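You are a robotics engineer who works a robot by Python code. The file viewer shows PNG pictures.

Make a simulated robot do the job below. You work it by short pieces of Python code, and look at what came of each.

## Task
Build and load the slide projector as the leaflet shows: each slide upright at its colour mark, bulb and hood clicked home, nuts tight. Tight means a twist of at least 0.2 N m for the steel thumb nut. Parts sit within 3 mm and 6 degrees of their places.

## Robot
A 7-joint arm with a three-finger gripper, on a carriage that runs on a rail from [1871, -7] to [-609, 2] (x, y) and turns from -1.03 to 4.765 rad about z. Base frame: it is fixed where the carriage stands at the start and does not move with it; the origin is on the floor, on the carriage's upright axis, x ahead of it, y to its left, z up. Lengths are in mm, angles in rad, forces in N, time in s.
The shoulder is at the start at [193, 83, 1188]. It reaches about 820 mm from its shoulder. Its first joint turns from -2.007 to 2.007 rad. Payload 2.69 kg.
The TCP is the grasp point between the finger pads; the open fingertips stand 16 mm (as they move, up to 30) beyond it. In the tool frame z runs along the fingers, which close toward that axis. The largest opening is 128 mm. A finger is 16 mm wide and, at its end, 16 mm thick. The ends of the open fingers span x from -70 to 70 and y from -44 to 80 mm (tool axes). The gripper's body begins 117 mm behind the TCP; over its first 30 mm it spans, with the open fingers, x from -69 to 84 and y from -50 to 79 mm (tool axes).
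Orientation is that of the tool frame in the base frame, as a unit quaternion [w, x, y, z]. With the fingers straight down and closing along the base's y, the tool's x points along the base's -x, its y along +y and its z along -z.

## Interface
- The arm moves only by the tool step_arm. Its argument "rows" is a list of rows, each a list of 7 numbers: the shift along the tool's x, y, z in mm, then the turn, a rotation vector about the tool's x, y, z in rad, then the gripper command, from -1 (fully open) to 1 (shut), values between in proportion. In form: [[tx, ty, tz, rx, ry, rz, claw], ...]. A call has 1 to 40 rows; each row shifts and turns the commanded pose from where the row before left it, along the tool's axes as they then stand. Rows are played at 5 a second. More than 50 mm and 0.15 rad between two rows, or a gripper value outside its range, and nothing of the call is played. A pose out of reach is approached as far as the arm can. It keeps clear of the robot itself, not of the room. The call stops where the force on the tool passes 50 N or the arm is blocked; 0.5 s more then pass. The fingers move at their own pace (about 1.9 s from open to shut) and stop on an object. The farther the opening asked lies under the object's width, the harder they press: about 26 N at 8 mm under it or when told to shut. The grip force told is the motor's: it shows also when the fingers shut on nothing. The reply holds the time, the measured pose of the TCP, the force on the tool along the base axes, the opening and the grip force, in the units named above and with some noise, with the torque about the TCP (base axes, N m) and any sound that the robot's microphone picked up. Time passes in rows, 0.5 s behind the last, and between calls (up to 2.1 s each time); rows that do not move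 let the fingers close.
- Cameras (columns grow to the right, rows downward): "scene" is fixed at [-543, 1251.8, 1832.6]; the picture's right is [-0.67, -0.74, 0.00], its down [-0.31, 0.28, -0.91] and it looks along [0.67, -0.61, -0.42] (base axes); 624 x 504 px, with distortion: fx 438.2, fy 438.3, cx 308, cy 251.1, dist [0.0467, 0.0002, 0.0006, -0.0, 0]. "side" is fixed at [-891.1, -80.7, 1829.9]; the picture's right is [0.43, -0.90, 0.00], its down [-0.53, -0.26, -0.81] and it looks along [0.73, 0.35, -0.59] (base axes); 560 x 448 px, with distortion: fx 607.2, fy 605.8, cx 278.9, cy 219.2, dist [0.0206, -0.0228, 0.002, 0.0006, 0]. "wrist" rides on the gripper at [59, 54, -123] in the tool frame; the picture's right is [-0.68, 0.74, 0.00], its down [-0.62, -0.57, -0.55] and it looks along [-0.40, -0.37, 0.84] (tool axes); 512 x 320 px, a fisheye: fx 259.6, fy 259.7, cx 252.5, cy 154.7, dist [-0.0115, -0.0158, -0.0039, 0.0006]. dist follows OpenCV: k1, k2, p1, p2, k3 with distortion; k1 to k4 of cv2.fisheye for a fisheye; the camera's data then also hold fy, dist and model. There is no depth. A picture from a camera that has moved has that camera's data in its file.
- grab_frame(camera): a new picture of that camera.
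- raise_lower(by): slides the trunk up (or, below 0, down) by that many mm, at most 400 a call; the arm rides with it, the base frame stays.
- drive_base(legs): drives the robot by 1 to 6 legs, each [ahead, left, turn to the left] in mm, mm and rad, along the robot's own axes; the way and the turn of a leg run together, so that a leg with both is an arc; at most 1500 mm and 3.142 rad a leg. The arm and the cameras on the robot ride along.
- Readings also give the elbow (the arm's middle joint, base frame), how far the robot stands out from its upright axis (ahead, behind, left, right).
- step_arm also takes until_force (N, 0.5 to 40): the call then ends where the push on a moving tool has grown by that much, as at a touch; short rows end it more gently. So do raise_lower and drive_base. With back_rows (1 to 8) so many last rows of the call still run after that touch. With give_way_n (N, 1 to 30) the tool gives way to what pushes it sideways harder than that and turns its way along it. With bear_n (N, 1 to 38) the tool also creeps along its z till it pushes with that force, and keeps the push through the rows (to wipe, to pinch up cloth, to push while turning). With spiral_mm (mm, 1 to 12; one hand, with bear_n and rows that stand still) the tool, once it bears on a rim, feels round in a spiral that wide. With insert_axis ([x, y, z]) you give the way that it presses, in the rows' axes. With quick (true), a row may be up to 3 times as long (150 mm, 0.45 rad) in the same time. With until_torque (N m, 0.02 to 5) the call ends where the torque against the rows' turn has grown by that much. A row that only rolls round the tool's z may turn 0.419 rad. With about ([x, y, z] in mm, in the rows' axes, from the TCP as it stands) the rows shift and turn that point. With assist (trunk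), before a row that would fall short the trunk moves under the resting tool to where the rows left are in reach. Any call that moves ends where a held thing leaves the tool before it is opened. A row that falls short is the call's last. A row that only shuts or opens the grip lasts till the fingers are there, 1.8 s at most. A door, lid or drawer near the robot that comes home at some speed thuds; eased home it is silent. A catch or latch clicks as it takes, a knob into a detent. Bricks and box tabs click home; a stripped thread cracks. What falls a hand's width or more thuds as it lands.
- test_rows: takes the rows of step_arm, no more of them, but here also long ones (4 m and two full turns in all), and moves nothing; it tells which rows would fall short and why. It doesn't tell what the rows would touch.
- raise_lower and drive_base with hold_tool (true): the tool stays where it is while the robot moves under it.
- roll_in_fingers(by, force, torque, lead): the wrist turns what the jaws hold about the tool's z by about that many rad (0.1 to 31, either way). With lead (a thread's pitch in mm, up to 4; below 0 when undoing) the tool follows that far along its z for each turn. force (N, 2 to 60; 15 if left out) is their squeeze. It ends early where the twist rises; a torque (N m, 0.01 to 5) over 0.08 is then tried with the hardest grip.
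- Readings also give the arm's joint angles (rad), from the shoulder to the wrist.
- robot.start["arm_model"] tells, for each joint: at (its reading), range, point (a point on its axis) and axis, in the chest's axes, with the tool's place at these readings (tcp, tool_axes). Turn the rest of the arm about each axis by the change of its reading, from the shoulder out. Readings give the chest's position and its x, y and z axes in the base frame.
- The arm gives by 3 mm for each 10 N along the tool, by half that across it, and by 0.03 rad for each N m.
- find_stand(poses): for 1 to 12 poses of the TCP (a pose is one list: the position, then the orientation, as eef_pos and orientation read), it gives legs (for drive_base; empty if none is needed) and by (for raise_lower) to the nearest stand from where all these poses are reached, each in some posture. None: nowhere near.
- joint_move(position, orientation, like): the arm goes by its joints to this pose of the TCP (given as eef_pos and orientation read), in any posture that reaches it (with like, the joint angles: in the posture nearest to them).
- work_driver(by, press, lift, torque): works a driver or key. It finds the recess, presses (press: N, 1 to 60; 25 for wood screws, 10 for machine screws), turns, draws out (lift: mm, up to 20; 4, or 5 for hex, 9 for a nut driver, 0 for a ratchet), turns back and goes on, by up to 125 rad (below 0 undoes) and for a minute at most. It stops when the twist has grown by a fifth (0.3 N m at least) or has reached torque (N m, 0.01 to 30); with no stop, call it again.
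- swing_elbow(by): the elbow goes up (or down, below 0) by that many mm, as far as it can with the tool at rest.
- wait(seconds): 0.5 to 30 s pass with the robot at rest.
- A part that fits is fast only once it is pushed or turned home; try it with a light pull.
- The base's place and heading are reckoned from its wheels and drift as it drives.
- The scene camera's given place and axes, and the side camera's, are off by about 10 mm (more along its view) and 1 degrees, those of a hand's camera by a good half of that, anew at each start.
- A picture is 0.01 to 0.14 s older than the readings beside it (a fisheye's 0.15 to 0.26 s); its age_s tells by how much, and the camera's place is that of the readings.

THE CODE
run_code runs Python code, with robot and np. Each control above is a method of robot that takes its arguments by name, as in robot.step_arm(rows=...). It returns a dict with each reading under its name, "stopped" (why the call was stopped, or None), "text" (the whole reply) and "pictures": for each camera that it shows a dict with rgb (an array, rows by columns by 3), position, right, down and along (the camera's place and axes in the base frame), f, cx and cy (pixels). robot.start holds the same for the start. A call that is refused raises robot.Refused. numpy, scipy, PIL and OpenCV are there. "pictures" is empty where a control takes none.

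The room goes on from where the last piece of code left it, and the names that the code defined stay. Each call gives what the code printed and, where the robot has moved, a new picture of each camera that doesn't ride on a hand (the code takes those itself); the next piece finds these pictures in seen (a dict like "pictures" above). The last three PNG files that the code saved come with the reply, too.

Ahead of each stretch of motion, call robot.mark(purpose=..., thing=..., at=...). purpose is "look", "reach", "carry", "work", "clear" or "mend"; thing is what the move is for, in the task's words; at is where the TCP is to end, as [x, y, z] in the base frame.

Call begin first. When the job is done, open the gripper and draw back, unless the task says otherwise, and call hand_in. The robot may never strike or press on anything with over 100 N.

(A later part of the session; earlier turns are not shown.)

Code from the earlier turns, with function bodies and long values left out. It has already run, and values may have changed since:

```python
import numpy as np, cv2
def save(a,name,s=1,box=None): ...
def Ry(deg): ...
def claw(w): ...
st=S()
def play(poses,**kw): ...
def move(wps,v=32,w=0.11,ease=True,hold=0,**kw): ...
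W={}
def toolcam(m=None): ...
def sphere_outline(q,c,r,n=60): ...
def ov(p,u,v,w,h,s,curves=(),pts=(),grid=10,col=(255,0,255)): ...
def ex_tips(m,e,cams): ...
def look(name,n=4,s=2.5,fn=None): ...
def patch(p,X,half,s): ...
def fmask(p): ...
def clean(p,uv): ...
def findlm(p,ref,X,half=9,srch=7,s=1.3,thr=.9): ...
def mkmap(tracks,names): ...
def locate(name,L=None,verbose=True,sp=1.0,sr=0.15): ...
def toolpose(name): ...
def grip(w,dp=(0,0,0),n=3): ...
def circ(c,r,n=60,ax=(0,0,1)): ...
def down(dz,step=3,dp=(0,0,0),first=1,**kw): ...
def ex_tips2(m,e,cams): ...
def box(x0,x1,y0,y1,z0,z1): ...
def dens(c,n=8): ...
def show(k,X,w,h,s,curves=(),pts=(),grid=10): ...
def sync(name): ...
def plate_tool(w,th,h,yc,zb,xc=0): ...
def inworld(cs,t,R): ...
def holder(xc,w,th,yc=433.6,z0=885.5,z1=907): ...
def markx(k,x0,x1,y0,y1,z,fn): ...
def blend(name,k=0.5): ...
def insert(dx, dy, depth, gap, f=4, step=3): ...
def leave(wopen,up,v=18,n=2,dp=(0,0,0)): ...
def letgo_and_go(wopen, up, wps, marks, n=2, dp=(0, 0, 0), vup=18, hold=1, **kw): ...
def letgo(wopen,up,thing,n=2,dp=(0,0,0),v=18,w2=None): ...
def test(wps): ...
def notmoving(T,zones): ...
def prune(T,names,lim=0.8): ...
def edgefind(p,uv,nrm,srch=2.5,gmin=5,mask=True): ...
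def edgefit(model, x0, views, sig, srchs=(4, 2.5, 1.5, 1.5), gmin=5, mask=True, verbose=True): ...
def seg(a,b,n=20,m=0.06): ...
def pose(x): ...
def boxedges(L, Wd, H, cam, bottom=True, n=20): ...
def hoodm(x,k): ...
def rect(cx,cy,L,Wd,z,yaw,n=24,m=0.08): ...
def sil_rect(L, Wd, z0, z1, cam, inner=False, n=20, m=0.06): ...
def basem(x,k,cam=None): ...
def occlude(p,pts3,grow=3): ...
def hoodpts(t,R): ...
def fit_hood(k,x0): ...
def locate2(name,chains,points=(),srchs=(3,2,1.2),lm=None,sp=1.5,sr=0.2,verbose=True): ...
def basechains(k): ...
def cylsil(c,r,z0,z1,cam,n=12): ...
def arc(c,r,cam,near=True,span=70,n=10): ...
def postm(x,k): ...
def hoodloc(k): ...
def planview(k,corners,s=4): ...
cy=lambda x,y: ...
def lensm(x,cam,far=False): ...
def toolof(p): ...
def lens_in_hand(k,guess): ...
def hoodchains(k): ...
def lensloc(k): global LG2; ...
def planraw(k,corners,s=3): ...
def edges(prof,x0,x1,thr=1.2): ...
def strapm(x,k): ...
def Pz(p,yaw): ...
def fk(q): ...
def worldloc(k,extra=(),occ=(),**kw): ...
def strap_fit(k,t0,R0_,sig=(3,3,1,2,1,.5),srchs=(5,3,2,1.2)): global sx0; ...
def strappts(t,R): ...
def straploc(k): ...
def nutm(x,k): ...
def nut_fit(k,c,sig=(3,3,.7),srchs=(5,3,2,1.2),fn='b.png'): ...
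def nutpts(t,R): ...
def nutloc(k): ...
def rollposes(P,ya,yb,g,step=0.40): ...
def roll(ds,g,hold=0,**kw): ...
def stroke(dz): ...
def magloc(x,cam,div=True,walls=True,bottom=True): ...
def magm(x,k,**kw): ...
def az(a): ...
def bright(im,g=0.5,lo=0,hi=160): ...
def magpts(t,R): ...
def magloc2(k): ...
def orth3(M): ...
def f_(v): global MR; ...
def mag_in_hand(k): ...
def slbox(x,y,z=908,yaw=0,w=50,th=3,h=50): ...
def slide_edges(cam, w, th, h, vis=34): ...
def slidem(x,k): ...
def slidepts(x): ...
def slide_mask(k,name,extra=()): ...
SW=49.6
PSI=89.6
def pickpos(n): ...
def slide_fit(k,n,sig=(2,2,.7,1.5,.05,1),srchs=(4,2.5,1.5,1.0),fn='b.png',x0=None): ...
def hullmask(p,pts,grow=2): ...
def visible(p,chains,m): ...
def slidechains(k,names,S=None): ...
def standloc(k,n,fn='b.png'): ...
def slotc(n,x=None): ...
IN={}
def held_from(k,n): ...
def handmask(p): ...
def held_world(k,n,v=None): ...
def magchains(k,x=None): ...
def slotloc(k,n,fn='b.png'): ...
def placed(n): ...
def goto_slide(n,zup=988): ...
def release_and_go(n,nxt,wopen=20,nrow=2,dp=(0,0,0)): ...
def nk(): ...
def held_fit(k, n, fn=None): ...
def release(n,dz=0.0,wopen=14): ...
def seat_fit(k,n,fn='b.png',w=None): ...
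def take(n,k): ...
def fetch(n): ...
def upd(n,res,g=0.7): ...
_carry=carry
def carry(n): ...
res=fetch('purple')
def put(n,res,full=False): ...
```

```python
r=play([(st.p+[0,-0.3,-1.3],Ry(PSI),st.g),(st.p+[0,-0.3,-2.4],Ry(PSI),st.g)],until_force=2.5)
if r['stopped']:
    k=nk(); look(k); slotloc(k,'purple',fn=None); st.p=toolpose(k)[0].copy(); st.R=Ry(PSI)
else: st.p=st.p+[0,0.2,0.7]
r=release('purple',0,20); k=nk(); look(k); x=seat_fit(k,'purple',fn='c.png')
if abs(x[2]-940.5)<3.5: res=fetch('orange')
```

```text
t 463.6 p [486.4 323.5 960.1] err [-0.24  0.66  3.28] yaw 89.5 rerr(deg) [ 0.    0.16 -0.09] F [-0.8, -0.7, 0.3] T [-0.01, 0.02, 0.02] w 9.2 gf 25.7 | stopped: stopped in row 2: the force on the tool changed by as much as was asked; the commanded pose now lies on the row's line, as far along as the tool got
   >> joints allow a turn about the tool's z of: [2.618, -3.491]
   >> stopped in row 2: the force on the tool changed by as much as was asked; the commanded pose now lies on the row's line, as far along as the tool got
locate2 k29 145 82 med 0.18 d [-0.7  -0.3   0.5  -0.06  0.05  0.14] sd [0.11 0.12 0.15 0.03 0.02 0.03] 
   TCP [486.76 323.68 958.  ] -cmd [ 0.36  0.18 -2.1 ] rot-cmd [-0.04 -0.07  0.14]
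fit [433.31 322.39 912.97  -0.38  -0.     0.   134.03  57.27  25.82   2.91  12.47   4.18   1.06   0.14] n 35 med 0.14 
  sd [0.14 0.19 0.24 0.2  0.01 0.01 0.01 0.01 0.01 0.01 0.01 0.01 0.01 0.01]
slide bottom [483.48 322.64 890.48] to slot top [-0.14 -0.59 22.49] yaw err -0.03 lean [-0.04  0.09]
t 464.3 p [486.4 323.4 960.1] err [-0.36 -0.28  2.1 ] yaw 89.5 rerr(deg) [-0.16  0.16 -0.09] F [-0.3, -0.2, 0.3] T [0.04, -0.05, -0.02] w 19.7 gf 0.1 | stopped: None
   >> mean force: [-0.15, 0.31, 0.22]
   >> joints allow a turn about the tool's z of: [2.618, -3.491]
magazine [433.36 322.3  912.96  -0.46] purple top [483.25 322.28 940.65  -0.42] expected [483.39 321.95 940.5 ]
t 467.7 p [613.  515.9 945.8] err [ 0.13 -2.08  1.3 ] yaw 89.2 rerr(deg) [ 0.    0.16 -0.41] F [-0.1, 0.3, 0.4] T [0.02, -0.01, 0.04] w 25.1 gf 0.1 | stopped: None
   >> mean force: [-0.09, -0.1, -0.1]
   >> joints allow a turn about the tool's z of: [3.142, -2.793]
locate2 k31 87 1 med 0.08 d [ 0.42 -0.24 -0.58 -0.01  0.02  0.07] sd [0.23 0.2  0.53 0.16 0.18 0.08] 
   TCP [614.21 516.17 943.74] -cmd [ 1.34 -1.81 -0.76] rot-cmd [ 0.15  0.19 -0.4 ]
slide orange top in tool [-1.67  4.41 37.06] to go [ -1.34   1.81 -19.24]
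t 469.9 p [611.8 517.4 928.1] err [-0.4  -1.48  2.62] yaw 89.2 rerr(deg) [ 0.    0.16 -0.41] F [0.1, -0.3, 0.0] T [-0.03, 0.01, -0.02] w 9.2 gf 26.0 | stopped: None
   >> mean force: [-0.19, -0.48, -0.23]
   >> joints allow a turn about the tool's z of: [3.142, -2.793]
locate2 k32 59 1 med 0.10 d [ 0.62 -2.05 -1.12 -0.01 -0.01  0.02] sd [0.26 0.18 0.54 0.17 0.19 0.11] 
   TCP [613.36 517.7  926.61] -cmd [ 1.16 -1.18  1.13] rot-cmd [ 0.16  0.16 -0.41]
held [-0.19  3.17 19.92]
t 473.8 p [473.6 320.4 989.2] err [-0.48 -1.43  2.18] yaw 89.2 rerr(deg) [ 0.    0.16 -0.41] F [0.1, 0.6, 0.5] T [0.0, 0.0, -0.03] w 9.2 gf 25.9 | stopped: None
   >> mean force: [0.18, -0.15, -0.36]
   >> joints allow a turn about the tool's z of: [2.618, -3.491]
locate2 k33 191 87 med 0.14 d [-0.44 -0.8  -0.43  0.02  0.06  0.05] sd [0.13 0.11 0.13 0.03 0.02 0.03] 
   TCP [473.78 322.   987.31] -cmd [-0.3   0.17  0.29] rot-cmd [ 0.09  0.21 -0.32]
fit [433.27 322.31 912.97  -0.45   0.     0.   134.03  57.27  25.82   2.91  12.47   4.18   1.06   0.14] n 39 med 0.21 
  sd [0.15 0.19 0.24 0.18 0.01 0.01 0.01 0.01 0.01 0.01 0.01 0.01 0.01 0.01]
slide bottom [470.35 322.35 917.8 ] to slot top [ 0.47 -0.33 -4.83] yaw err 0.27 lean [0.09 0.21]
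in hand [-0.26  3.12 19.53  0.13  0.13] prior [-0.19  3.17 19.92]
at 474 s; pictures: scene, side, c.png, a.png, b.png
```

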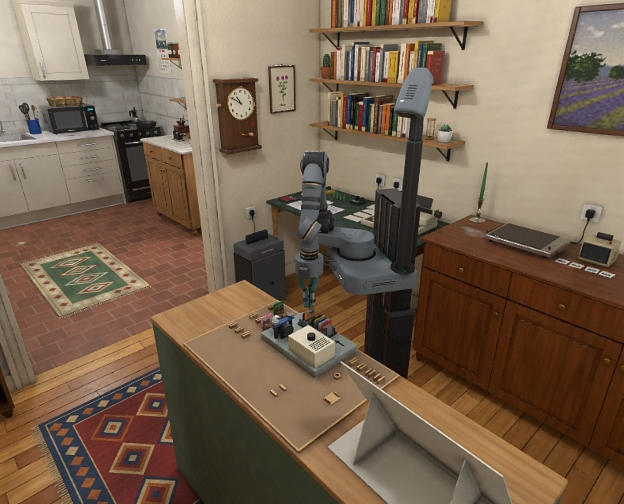

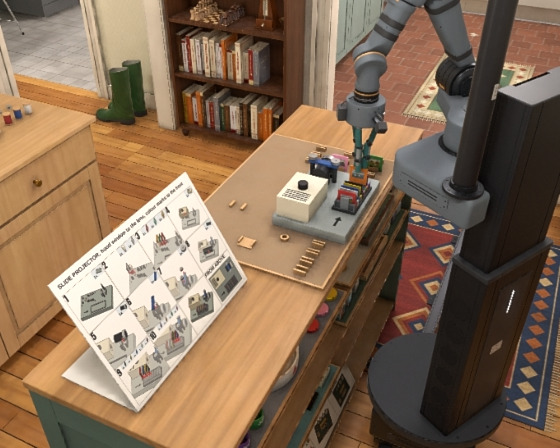

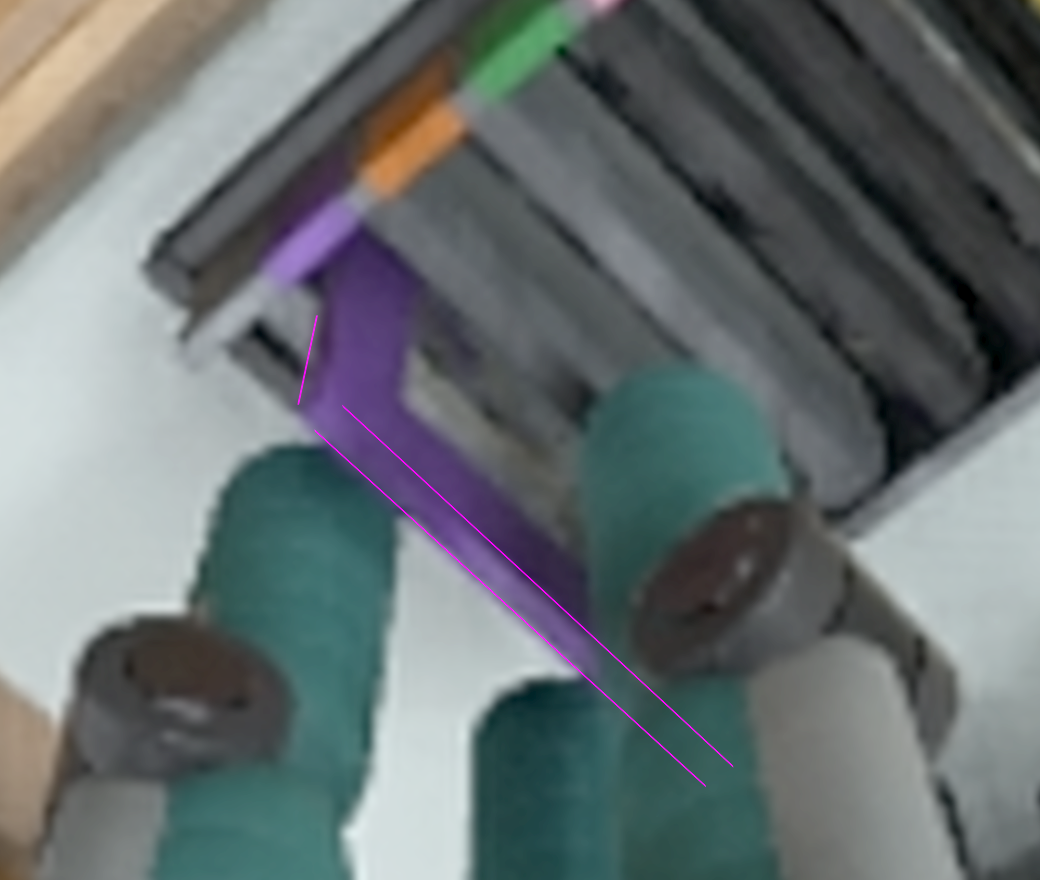

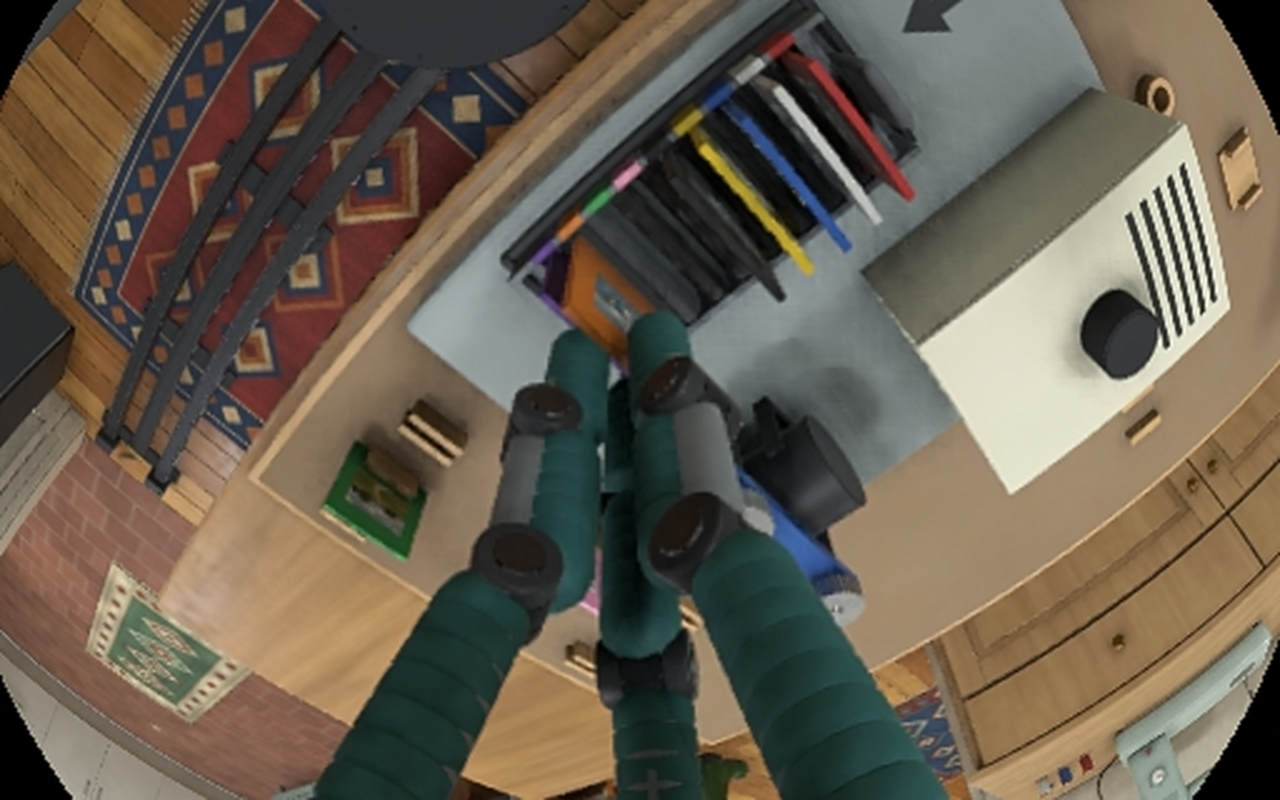

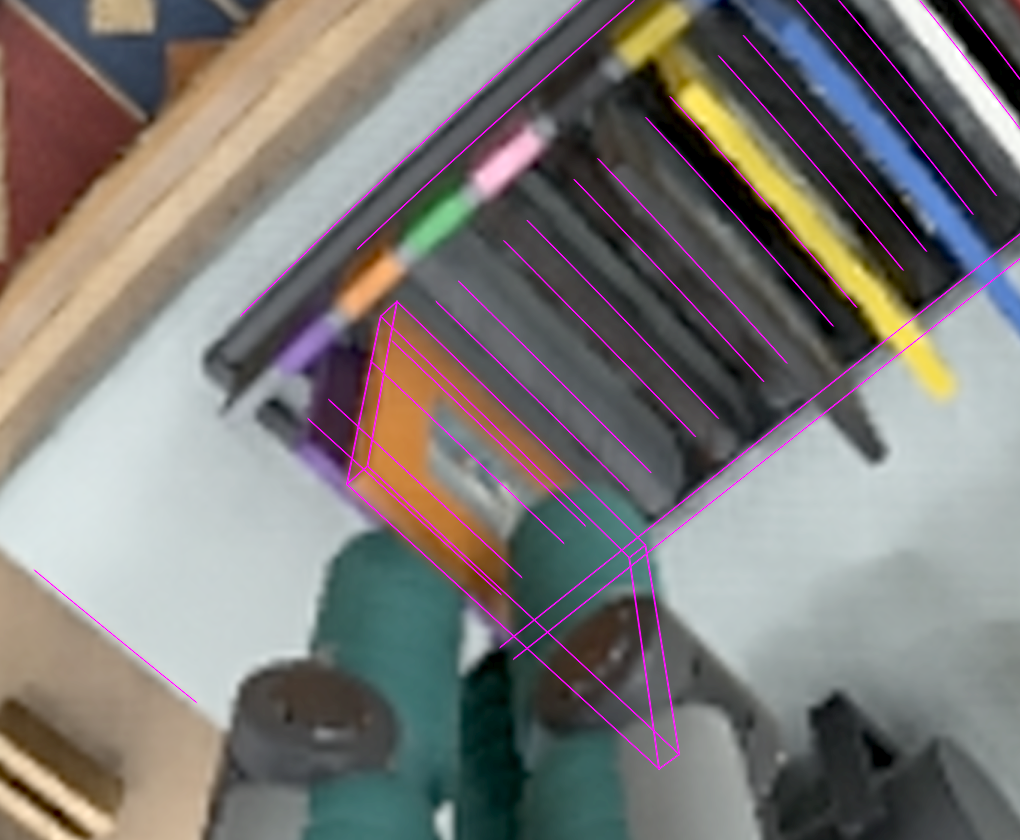

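```python
out=put('orange',upd('orange',res))
```

```text
to slot [ 0.47 -0.31 -4.83]
shift [ 0.29 -0.2 ]
t 475.6 p [473.6 320.2 973.5] err [-0.77 -1.43  2.49] yaw 89.2 rerr(deg) [ 0.    0.16 -0.41] F [0.0, 0.6, 0.7] T [0.03, 0.01, 0.02] w 9.2 gf 26.5 | stopped: None
   >> joints allow a turn about the tool's z of: [2.618, -3.491]
locate2 k34 157 84 med 0.18 d [-0.85 -0.72  0.96  0.11  0.02  0.15] sd [0.13 0.12 0.15 0.03 0.02 0.03] 
   TCP [473.91 320.54 973.05] -cmd [-0.46 -1.08  2.04] rot-cmd [ 0.25  0.2  -0.32]
fit [433.48 322.12 912.99  -0.44  -0.    -0.   134.03  57.27  25.82   2.91  12.47   4.18   1.06   0.14] n 20 med 0.10 
  sd [0.19 0.22 0.24 0.21 0.01 0.01 0.01 0.01 0.01 0.01 0.01 0.01 0.01 0.01]
slide bottom [470.49 321.06 903.54] to slot top [0.55 0.77 9.45] yaw err 0.28 lean [0.25 0.2 ]
tips 942.8480097585602 in slot by 9.449871771176959
t 476.4 p [473.7 320.1 973.4] err [-0.67 -1.53  2.39] yaw 89.2 rerr(deg) [ 0.    0.16 -0.41] F [0.0, -0.2, -1.0] T [0.0, 0.0, 0.01] w 13.6 gf 0.1 | stopped: None
   >> mean force: [0.22, 0.45, -0.1]
   >> joints allow a turn about the tool's z of: [2.618, -3.491]
magazine [433.36 322.08 912.96  -0.45] orange top [471.04 321.59 940.76  -0.38] expected [470.92 321.82 940.5 ]
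at 477 s; pictures: scene, side, a.png, b.png, c.png
```

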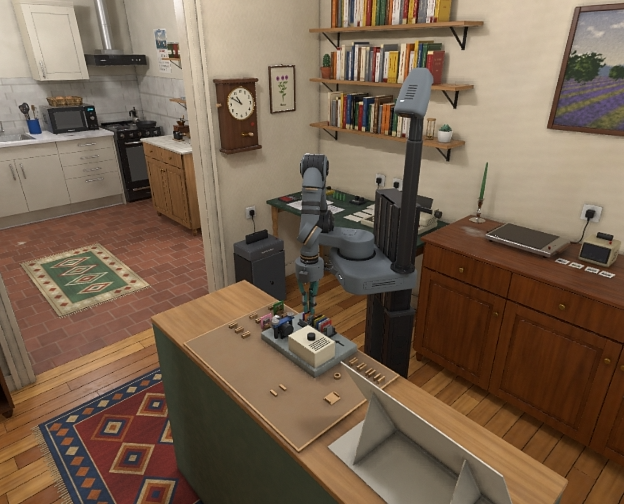

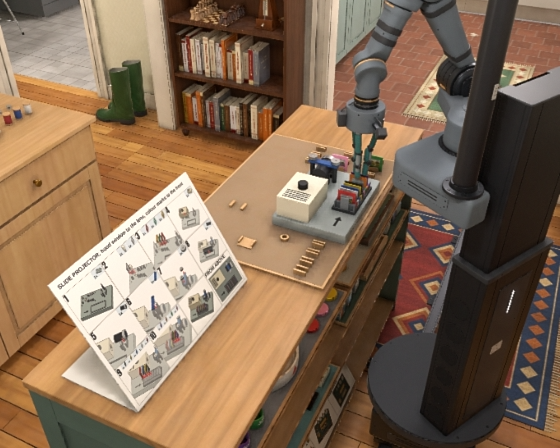

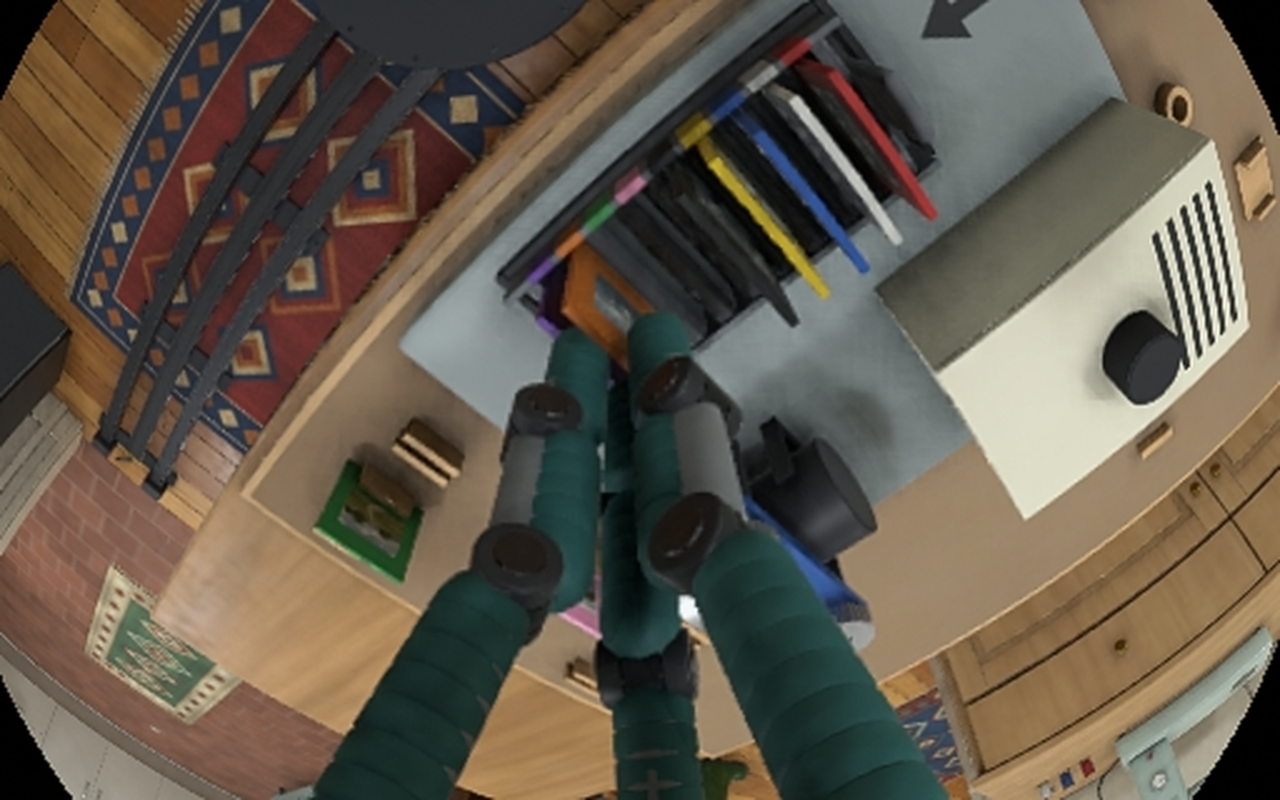

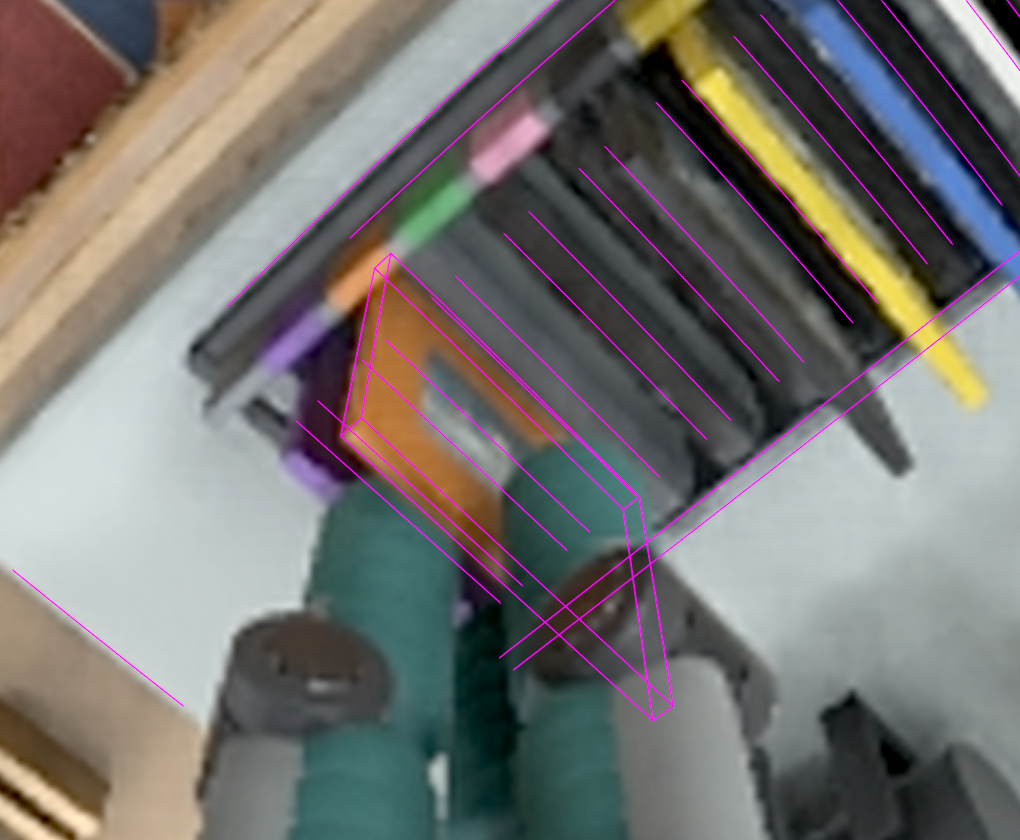

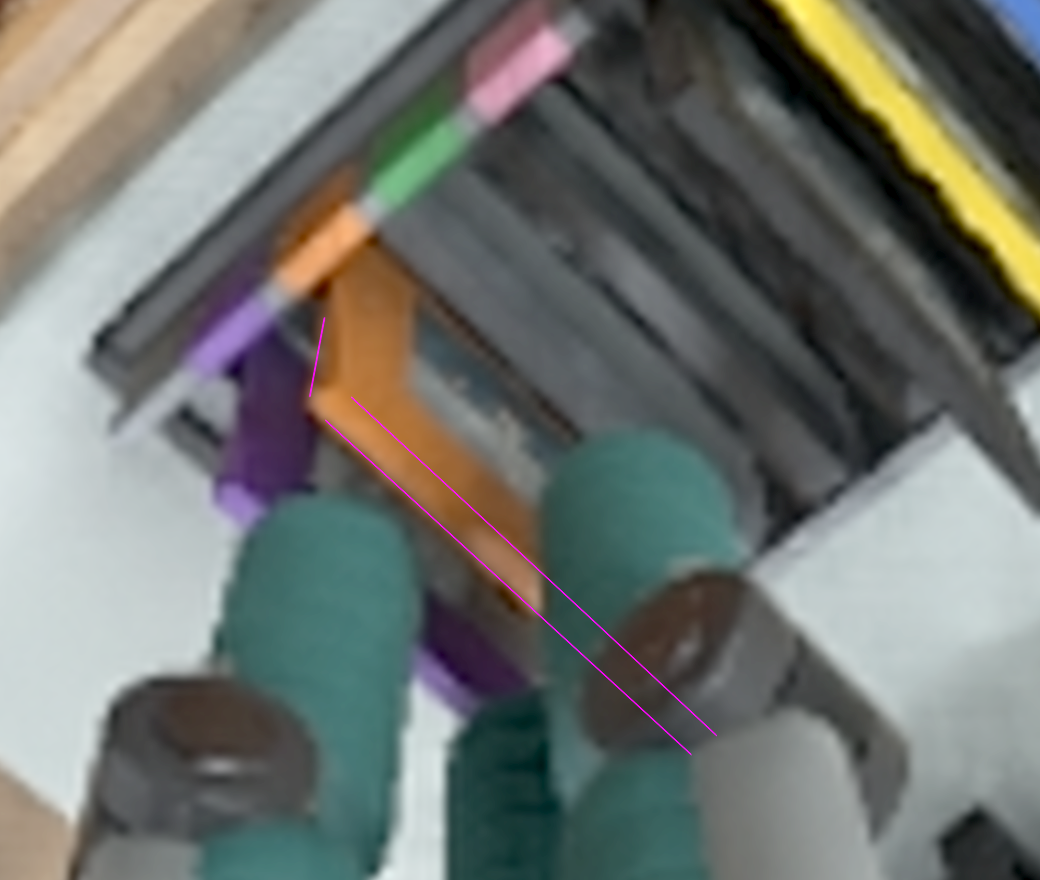

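```python
st.p=st.p+[0,-0.3,0.8]; st.R=Ry(PSI-0.25)
res=fetch('green')
```

```text
t 479.4 p [653.2 326.  943.9] err [-1.14 -1.48 -0.6 ] yaw 89.8 rerr(deg) [ 0.32 -0.    0.24] F [0.1, -0.4, -1.1] T [0.0, 0.0, -0.01] w 25.4 gf 0.0 | stopped: None
   >> mean force: [0.33, 0.51, -0.47]
   >> joints allow a turn about the tool's z of: [3.142, -2.793]
locate2 k36 48 65 med 0.10 d [ 0.28 -1.32 -0.02  0.09  0.06  0.08] sd [0.14 0.23 0.39 0.04 0.02 0.04] 
   TCP [653.88 326.04 943.18] -cmd [-0.46 -1.45 -1.32] rot-cmd [0.32 0.01 0.25]
slide green top in tool [-1.26  2.7  36.49] to go [  0.46   1.45 -18.68]
t 481.7 p [654.4 326.6 926.2] err [-0.17 -1.61  0.44] yaw 89.9 rerr(deg) [ 0.16 -0.    0.32] F [-0.8, -0.2, -0.2] T [-0.03, -0.01, -0.07] w 8.9 gf 26.2 | stopped: None
   >> mean force: [0.4, -0.47, -0.26]
   >> joints allow a turn about the tool's z of: [3.142, -2.967]
locate2 k37 39 69 med 0.07 d [ 0.27 -2.2   1.53  0.04  0.05  0.07] sd [0.13 0.25 0.38 0.04 0.02 0.04] 
   TCP [654.15 326.56 925.21] -cmd [-0.43 -1.65 -0.55] rot-cmd [ 0.33 -0.02  0.3 ]
held [-0.84  3.17 18.52]
t 485.2 p [459.  319.2 988.3] err [-2.61 -1.85  2.68] yaw 89.9 rerr(deg) [0.24 0.08 0.32] F [0.5, -0.2, -1.0] T [0.0, 0.0, -0.03] w 8.9 gf 26.2 | stopped: None
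   >> mean force: [-0.33, -0.05, -0.33]
   >> joints allow a turn about the tool's z of: [2.618, -3.491]
locate2 k38 147 85 med 0.16 d [ 0.17 -0.61  0.24  0.01  0.13  0.04] sd [0.14 0.14 0.16 0.03 0.02 0.03] 
   TCP [460.46 320.38 986.64] -cmd [-1.15 -0.67  1.02] rot-cmd [ 0.22 -0.04  0.27]
fit [433.31 322.   912.99  -0.51  -0.     0.   134.03  57.27  25.82   2.91  12.47   4.18   1.06   0.14] n 16 med 0.09 
  sd [0.22 0.25 0.24 0.22 0.01 0.01 0.01 0.01 0.01 0.01 0.01 0.01 0.01 0.01]
slide bottom [457.34 321.49 918.52] to slot top [ 1.06  0.28 -5.53] yaw err -0.38 lean [ 0.22 -0.03]
in hand [-0.91  3.1  18.01  0.25  0.23] prior [-0.84  3.17 18.52]
at 485 s; pictures: scene, side, a.png, b.png
```

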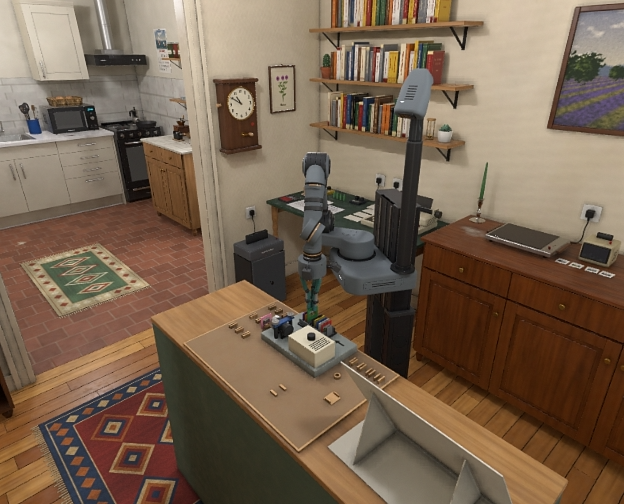

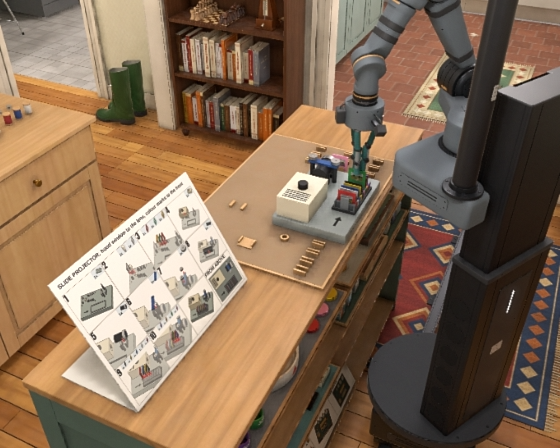

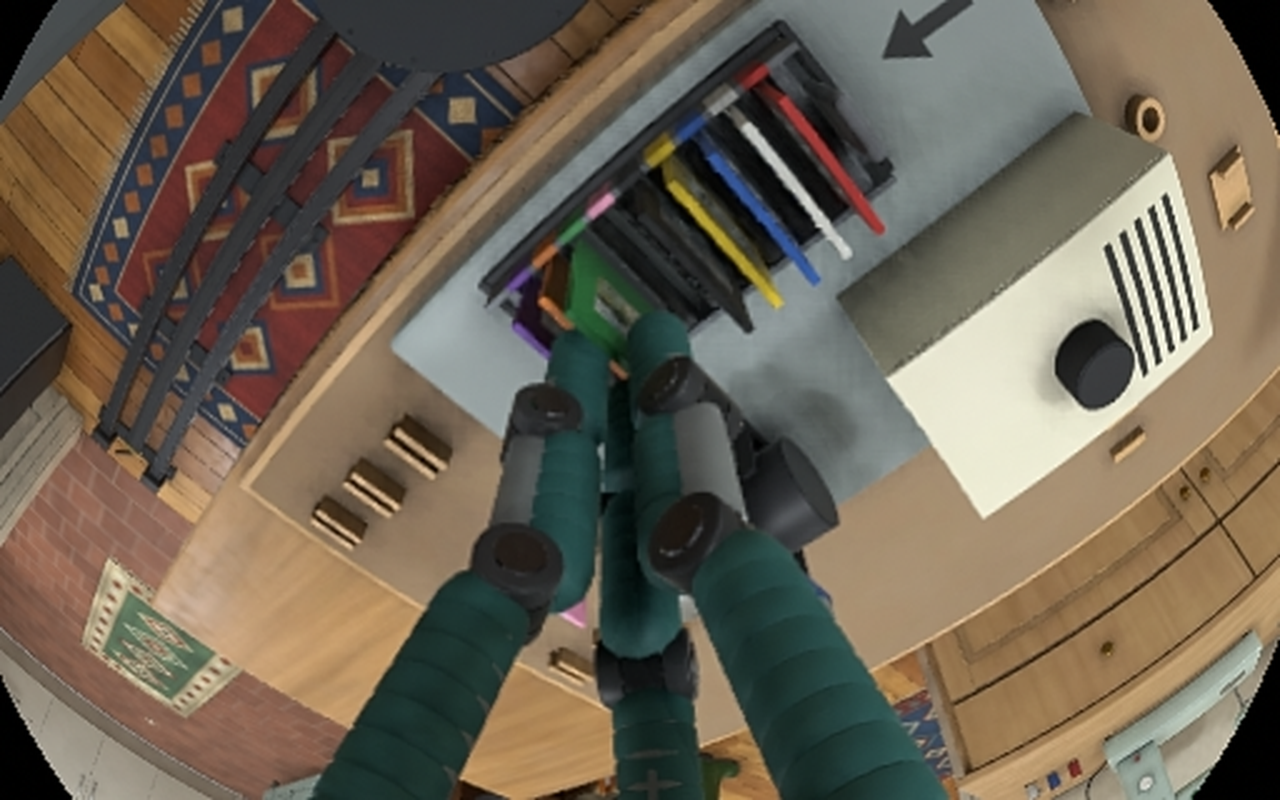

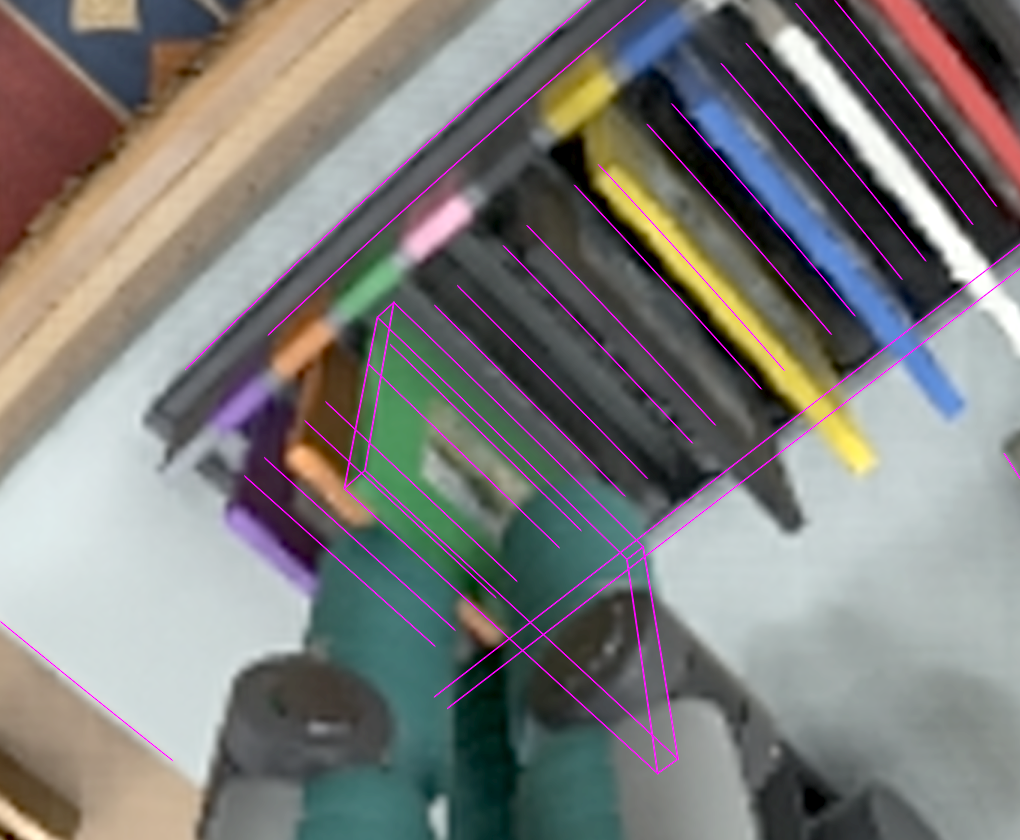

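```python
out=put('green',upd('green',res))
```

```text
to slot [ 1.06  0.38 -5.53]
shift [ 0.37 -0.02]
t 486.8 p [460.6 319.2 970.8] err [-1.38 -1.83  0.52] yaw 89.8 rerr(deg) [ 0.16 -0.    0.24] F [0.2, -0.6, -0.4] T [0.04, -0.02, 0.0] w 8.9 gf 26.1 | stopped: None
   >> joints allow a turn about the tool's z of: [2.618, -3.665]
locate2 k39 133 83 med 0.13 d [ 0.15 -0.4   0.91  0.03 -0.03  0.09] sd [0.13 0.14 0.15 0.03 0.02 0.03] 
   TCP [461.15 320.08 971.23] -cmd [-0.83 -0.95  0.95] rot-cmd [ 0.28 -0.06  0.33]
fit [433.52 322.02 913.    -0.49   0.     0.   134.03  57.27  25.82   2.91  12.47   4.18   1.06   0.14] n 15 med 0.11 
  sd [0.21 0.27 0.24 0.23 0.01 0.01 0.01 0.01 0.01 0.01 0.01 0.01 0.01 0.01]
slide bottom [458.06 321.16 903.11] to slot top [0.54 0.65 9.89] yaw err -0.41 lean [ 0.28 -0.06]
tips 941.0259118010287 in slot by 9.89228297407169
t 487.6 p [460.6 319.1 970.8] err [-1.38 -1.93  0.52] yaw 89.8 rerr(deg) [ 0.32 -0.    0.24] F [-0.6, 0.3, -0.2] T [0.01, -0.03, 0.05] w 13.5 gf 0.1 | stopped: None
   >> mean force: [0.15, -0.2, -0.34]
   >> joints allow a turn about the tool's z of: [2.618, -3.665]
magazine [433.36 322.01 912.99  -0.51] green top [458.8  321.07 940.39  -0.35] expected [458.44 321.83 940.5 ]
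at 488 s; pictures: scene, side, a.png, b.png, c.png
```

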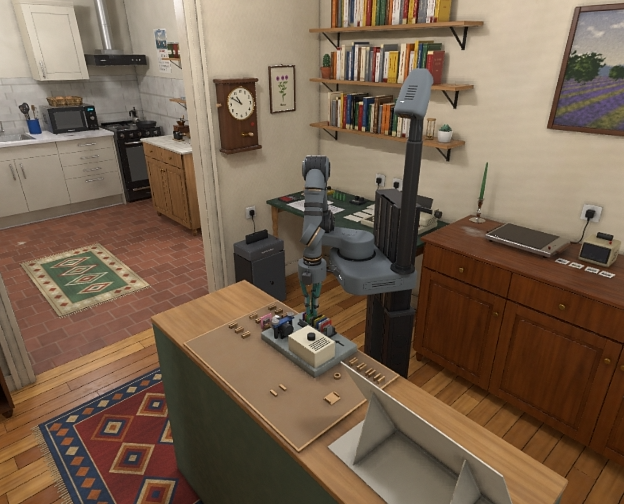

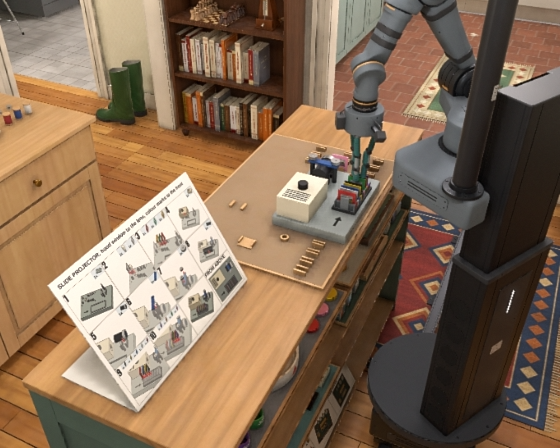

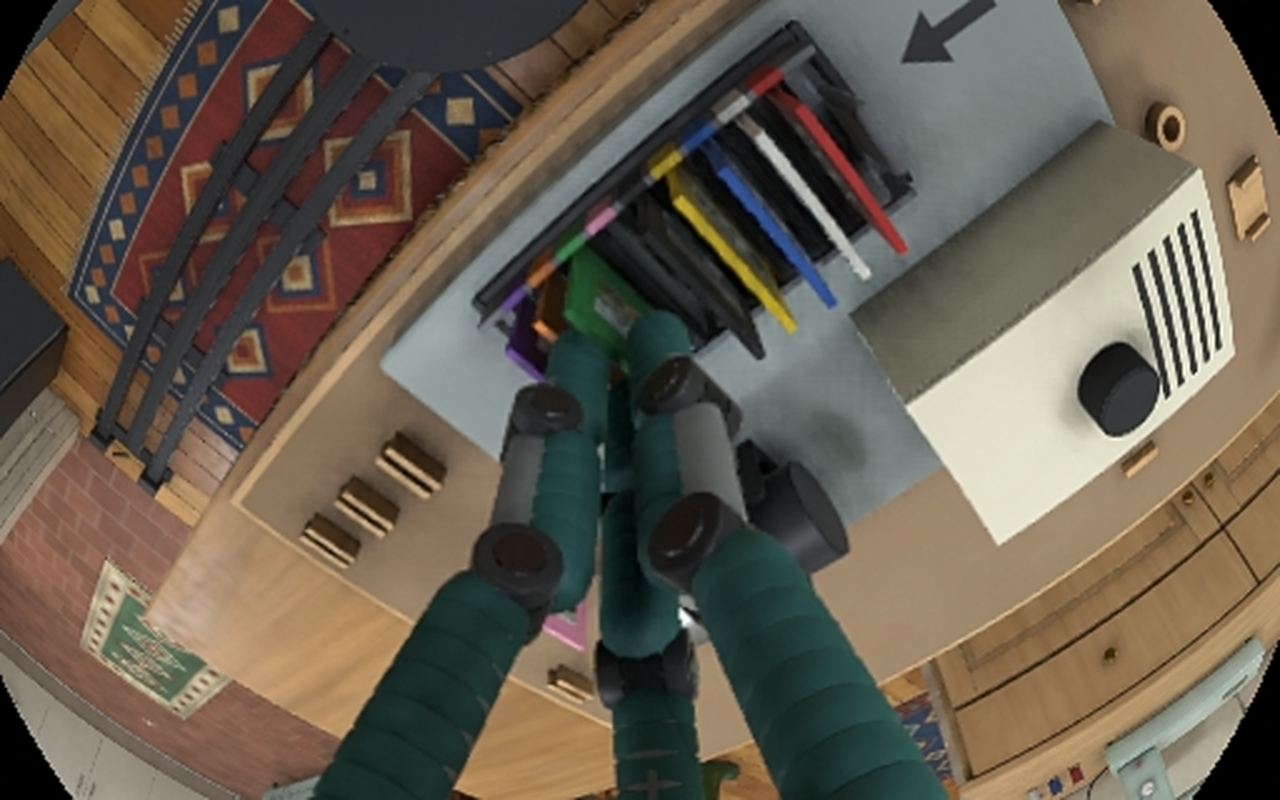

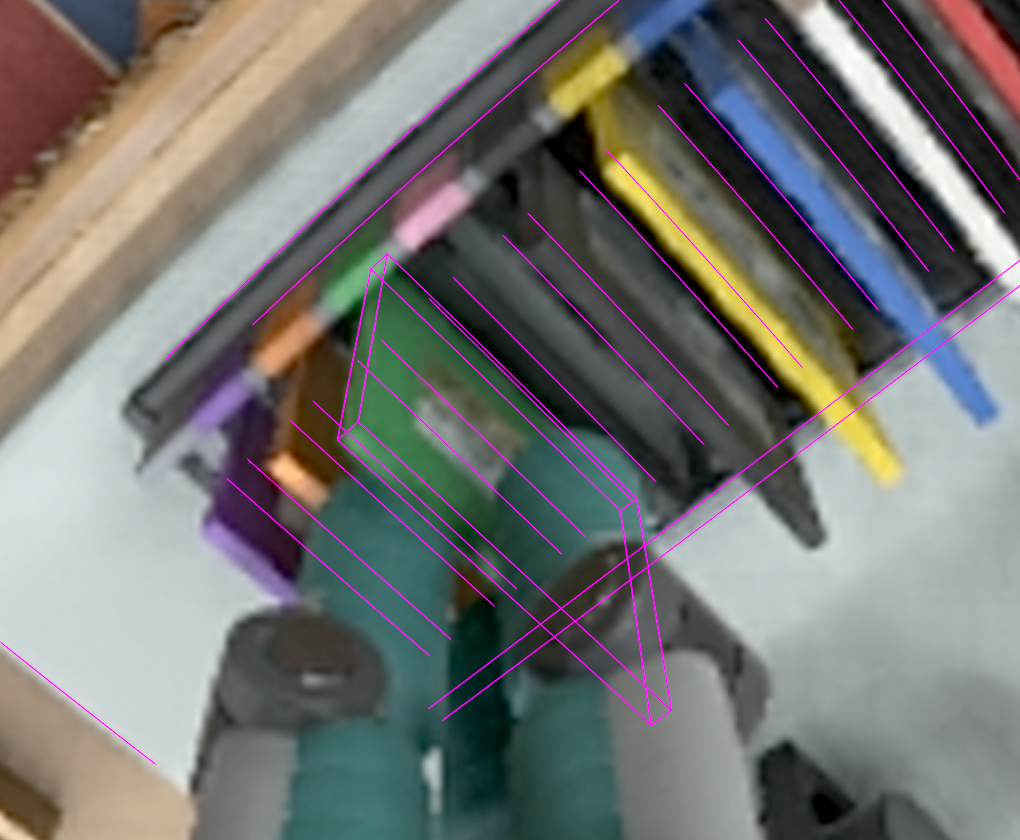

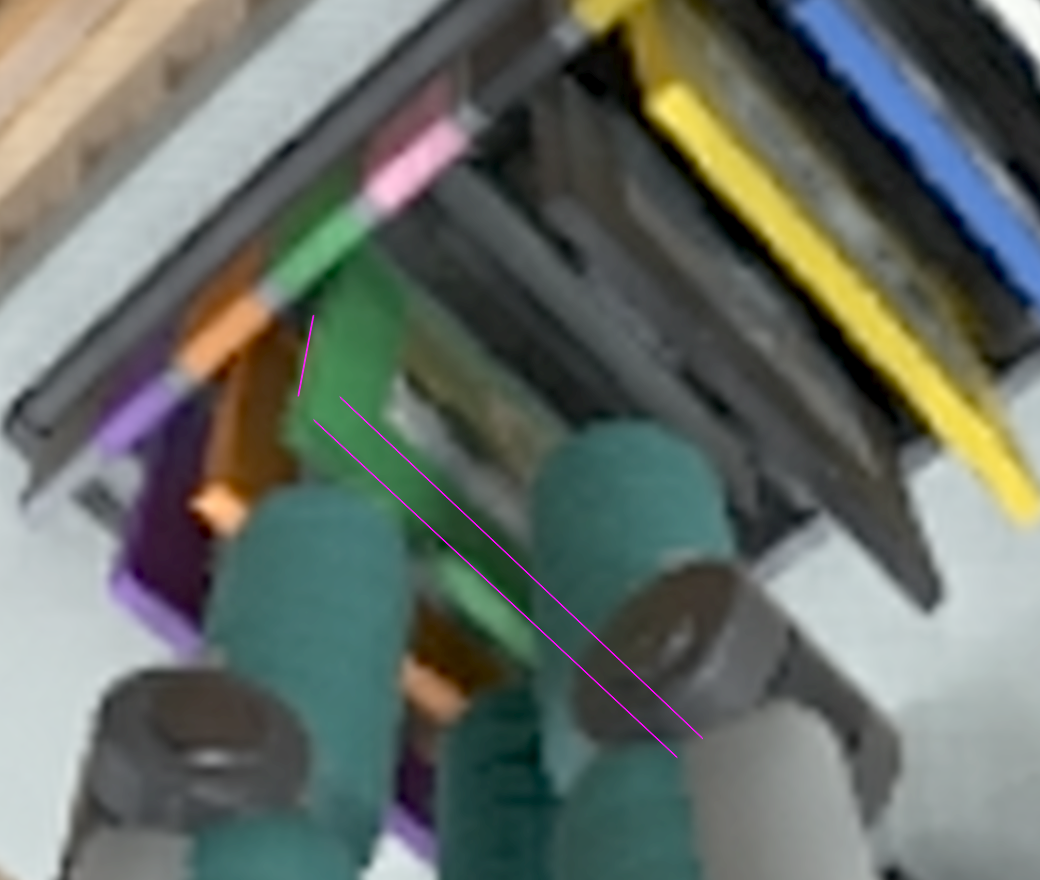

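```python
k=nk(); look(k); p=W[k]; x=seat_fit(k,'green',fn=None)
cur=[]
for z in (940.5,946.5,952.7): cur+=[seg([458.5+1.5,321.3-SW/2,z],[458.5+1.5,321.3+SW/2,z],10,0)]
save(bright(show(k,slotc('green'),130,110,8,cur,grid=0),0.7,5,200),'b.png')
save(bright(show(k,slotc('green'),130,110,8,grid=10),0.7,5,200),'a.png')
```

```text
magazine [433.36 322.   913.    -0.52] green top [458.81 321.07 940.46  -0.35] expected [458.44 321.83 940.5 ]
at 488 s; pictures: b.png, a.png
```

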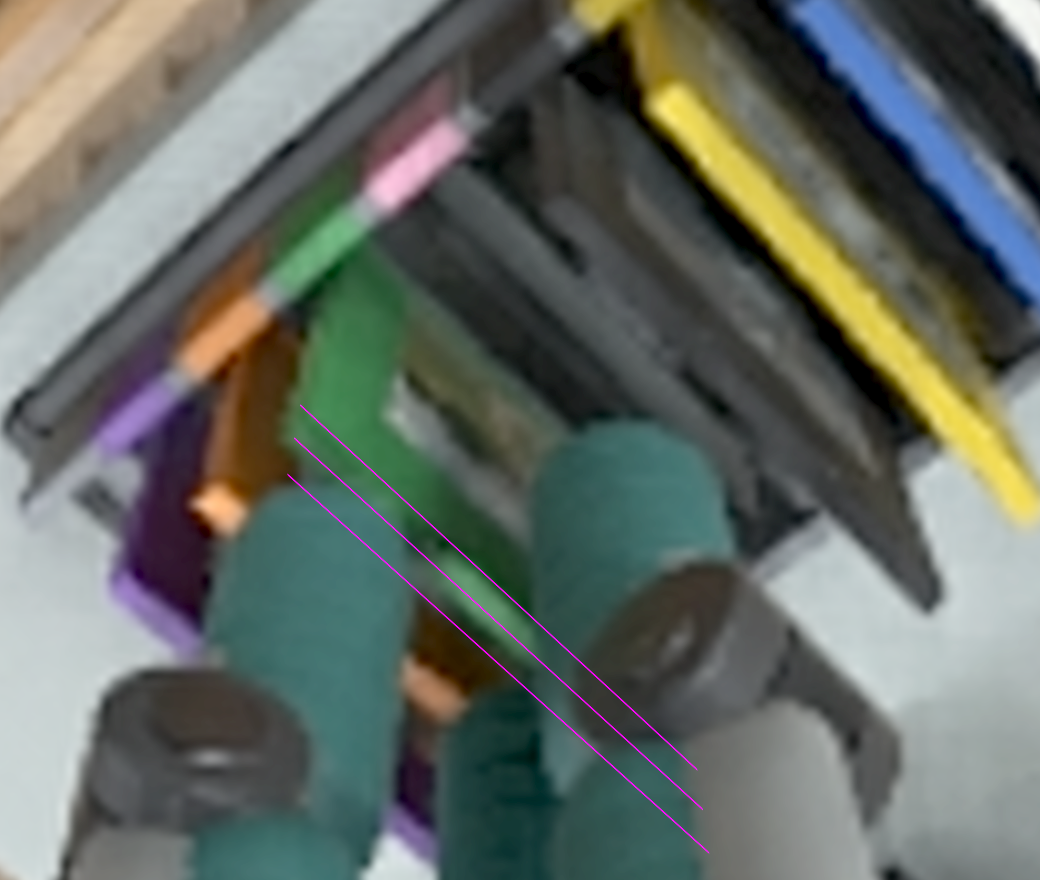

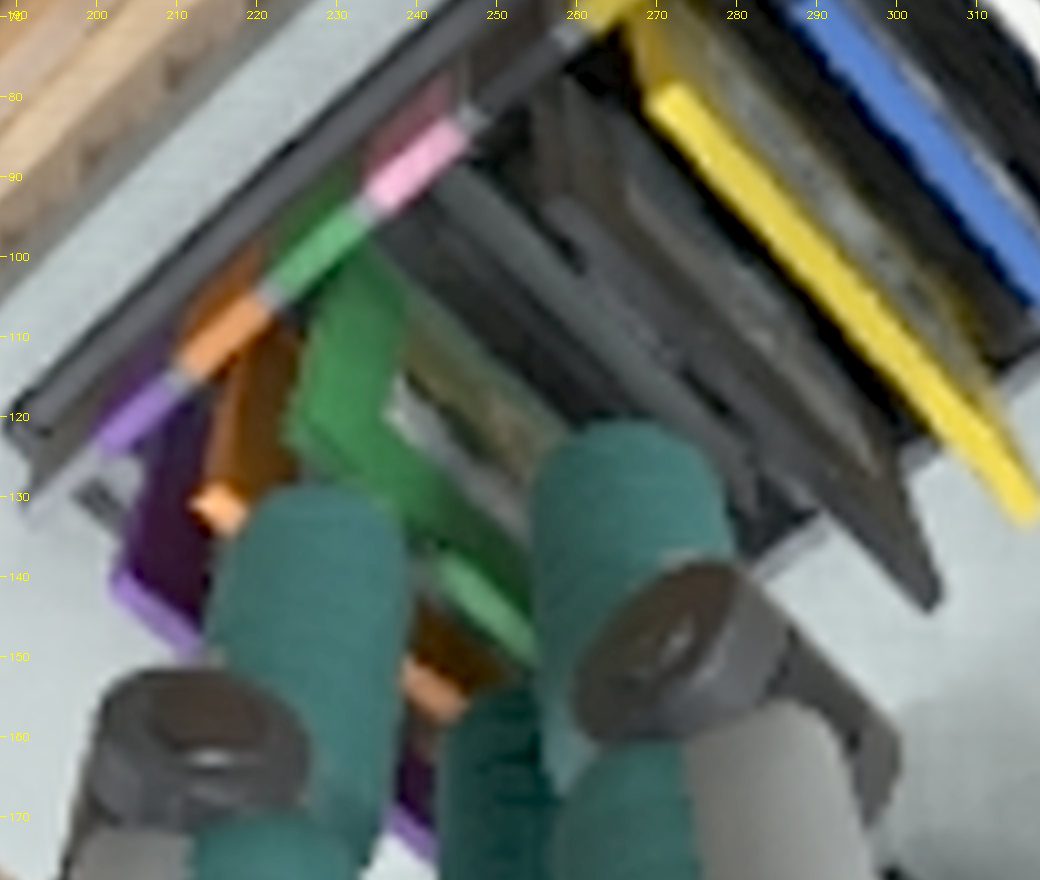

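```python
r=move([(st.p+[0,0,14],None,claw(24),7)],hold=2)
k=nk(); look(k); p=W[k]; x=seat_fit(k,'green',fn=None)
cur=[]
for z in (940.5,946.5): cur+=[seg([458.5+1.5,321.3-SW/2,z],[458.5+1.5,321.3+SW/2,z],10,0)]
for q in ('orange','purple','black','yellow'): cur+=[seg(IN[q][:3]+[1.5,-SW/2,0],IN[q][:3]+[1.5,SW/2,0],10,0)]
save(bright(show(k,slotc('green'),130,110,8,cur,grid=0),0.7,5,200),'b.png')
save(bright(show(k,slotc('green'),130,110,8,grid=10),0.7,5,200),'a.png')
```

```text
t 489.1 p [460.6 317.5 984.7] err [-1.38 -3.53  0.42] yaw 89.8 rerr(deg) [ 0.32 -0.    0.24] F [0.3, 0.0, -0.4] T [0.02, 0.0, -0.01] w 24.0 gf 0.1 | stopped: None
   >> mean force: [0.0, 0.61, -0.03]
   >> joints allow a turn about the tool's z of: [2.618, -3.491]
magazine [433.51 321.93 912.99  -0.43] green top [458.92 321.13 940.76  -0.37] expected [458.59 321.76 940.5 ]
at 489 s; pictures: scene, side, b.png, a.png
```

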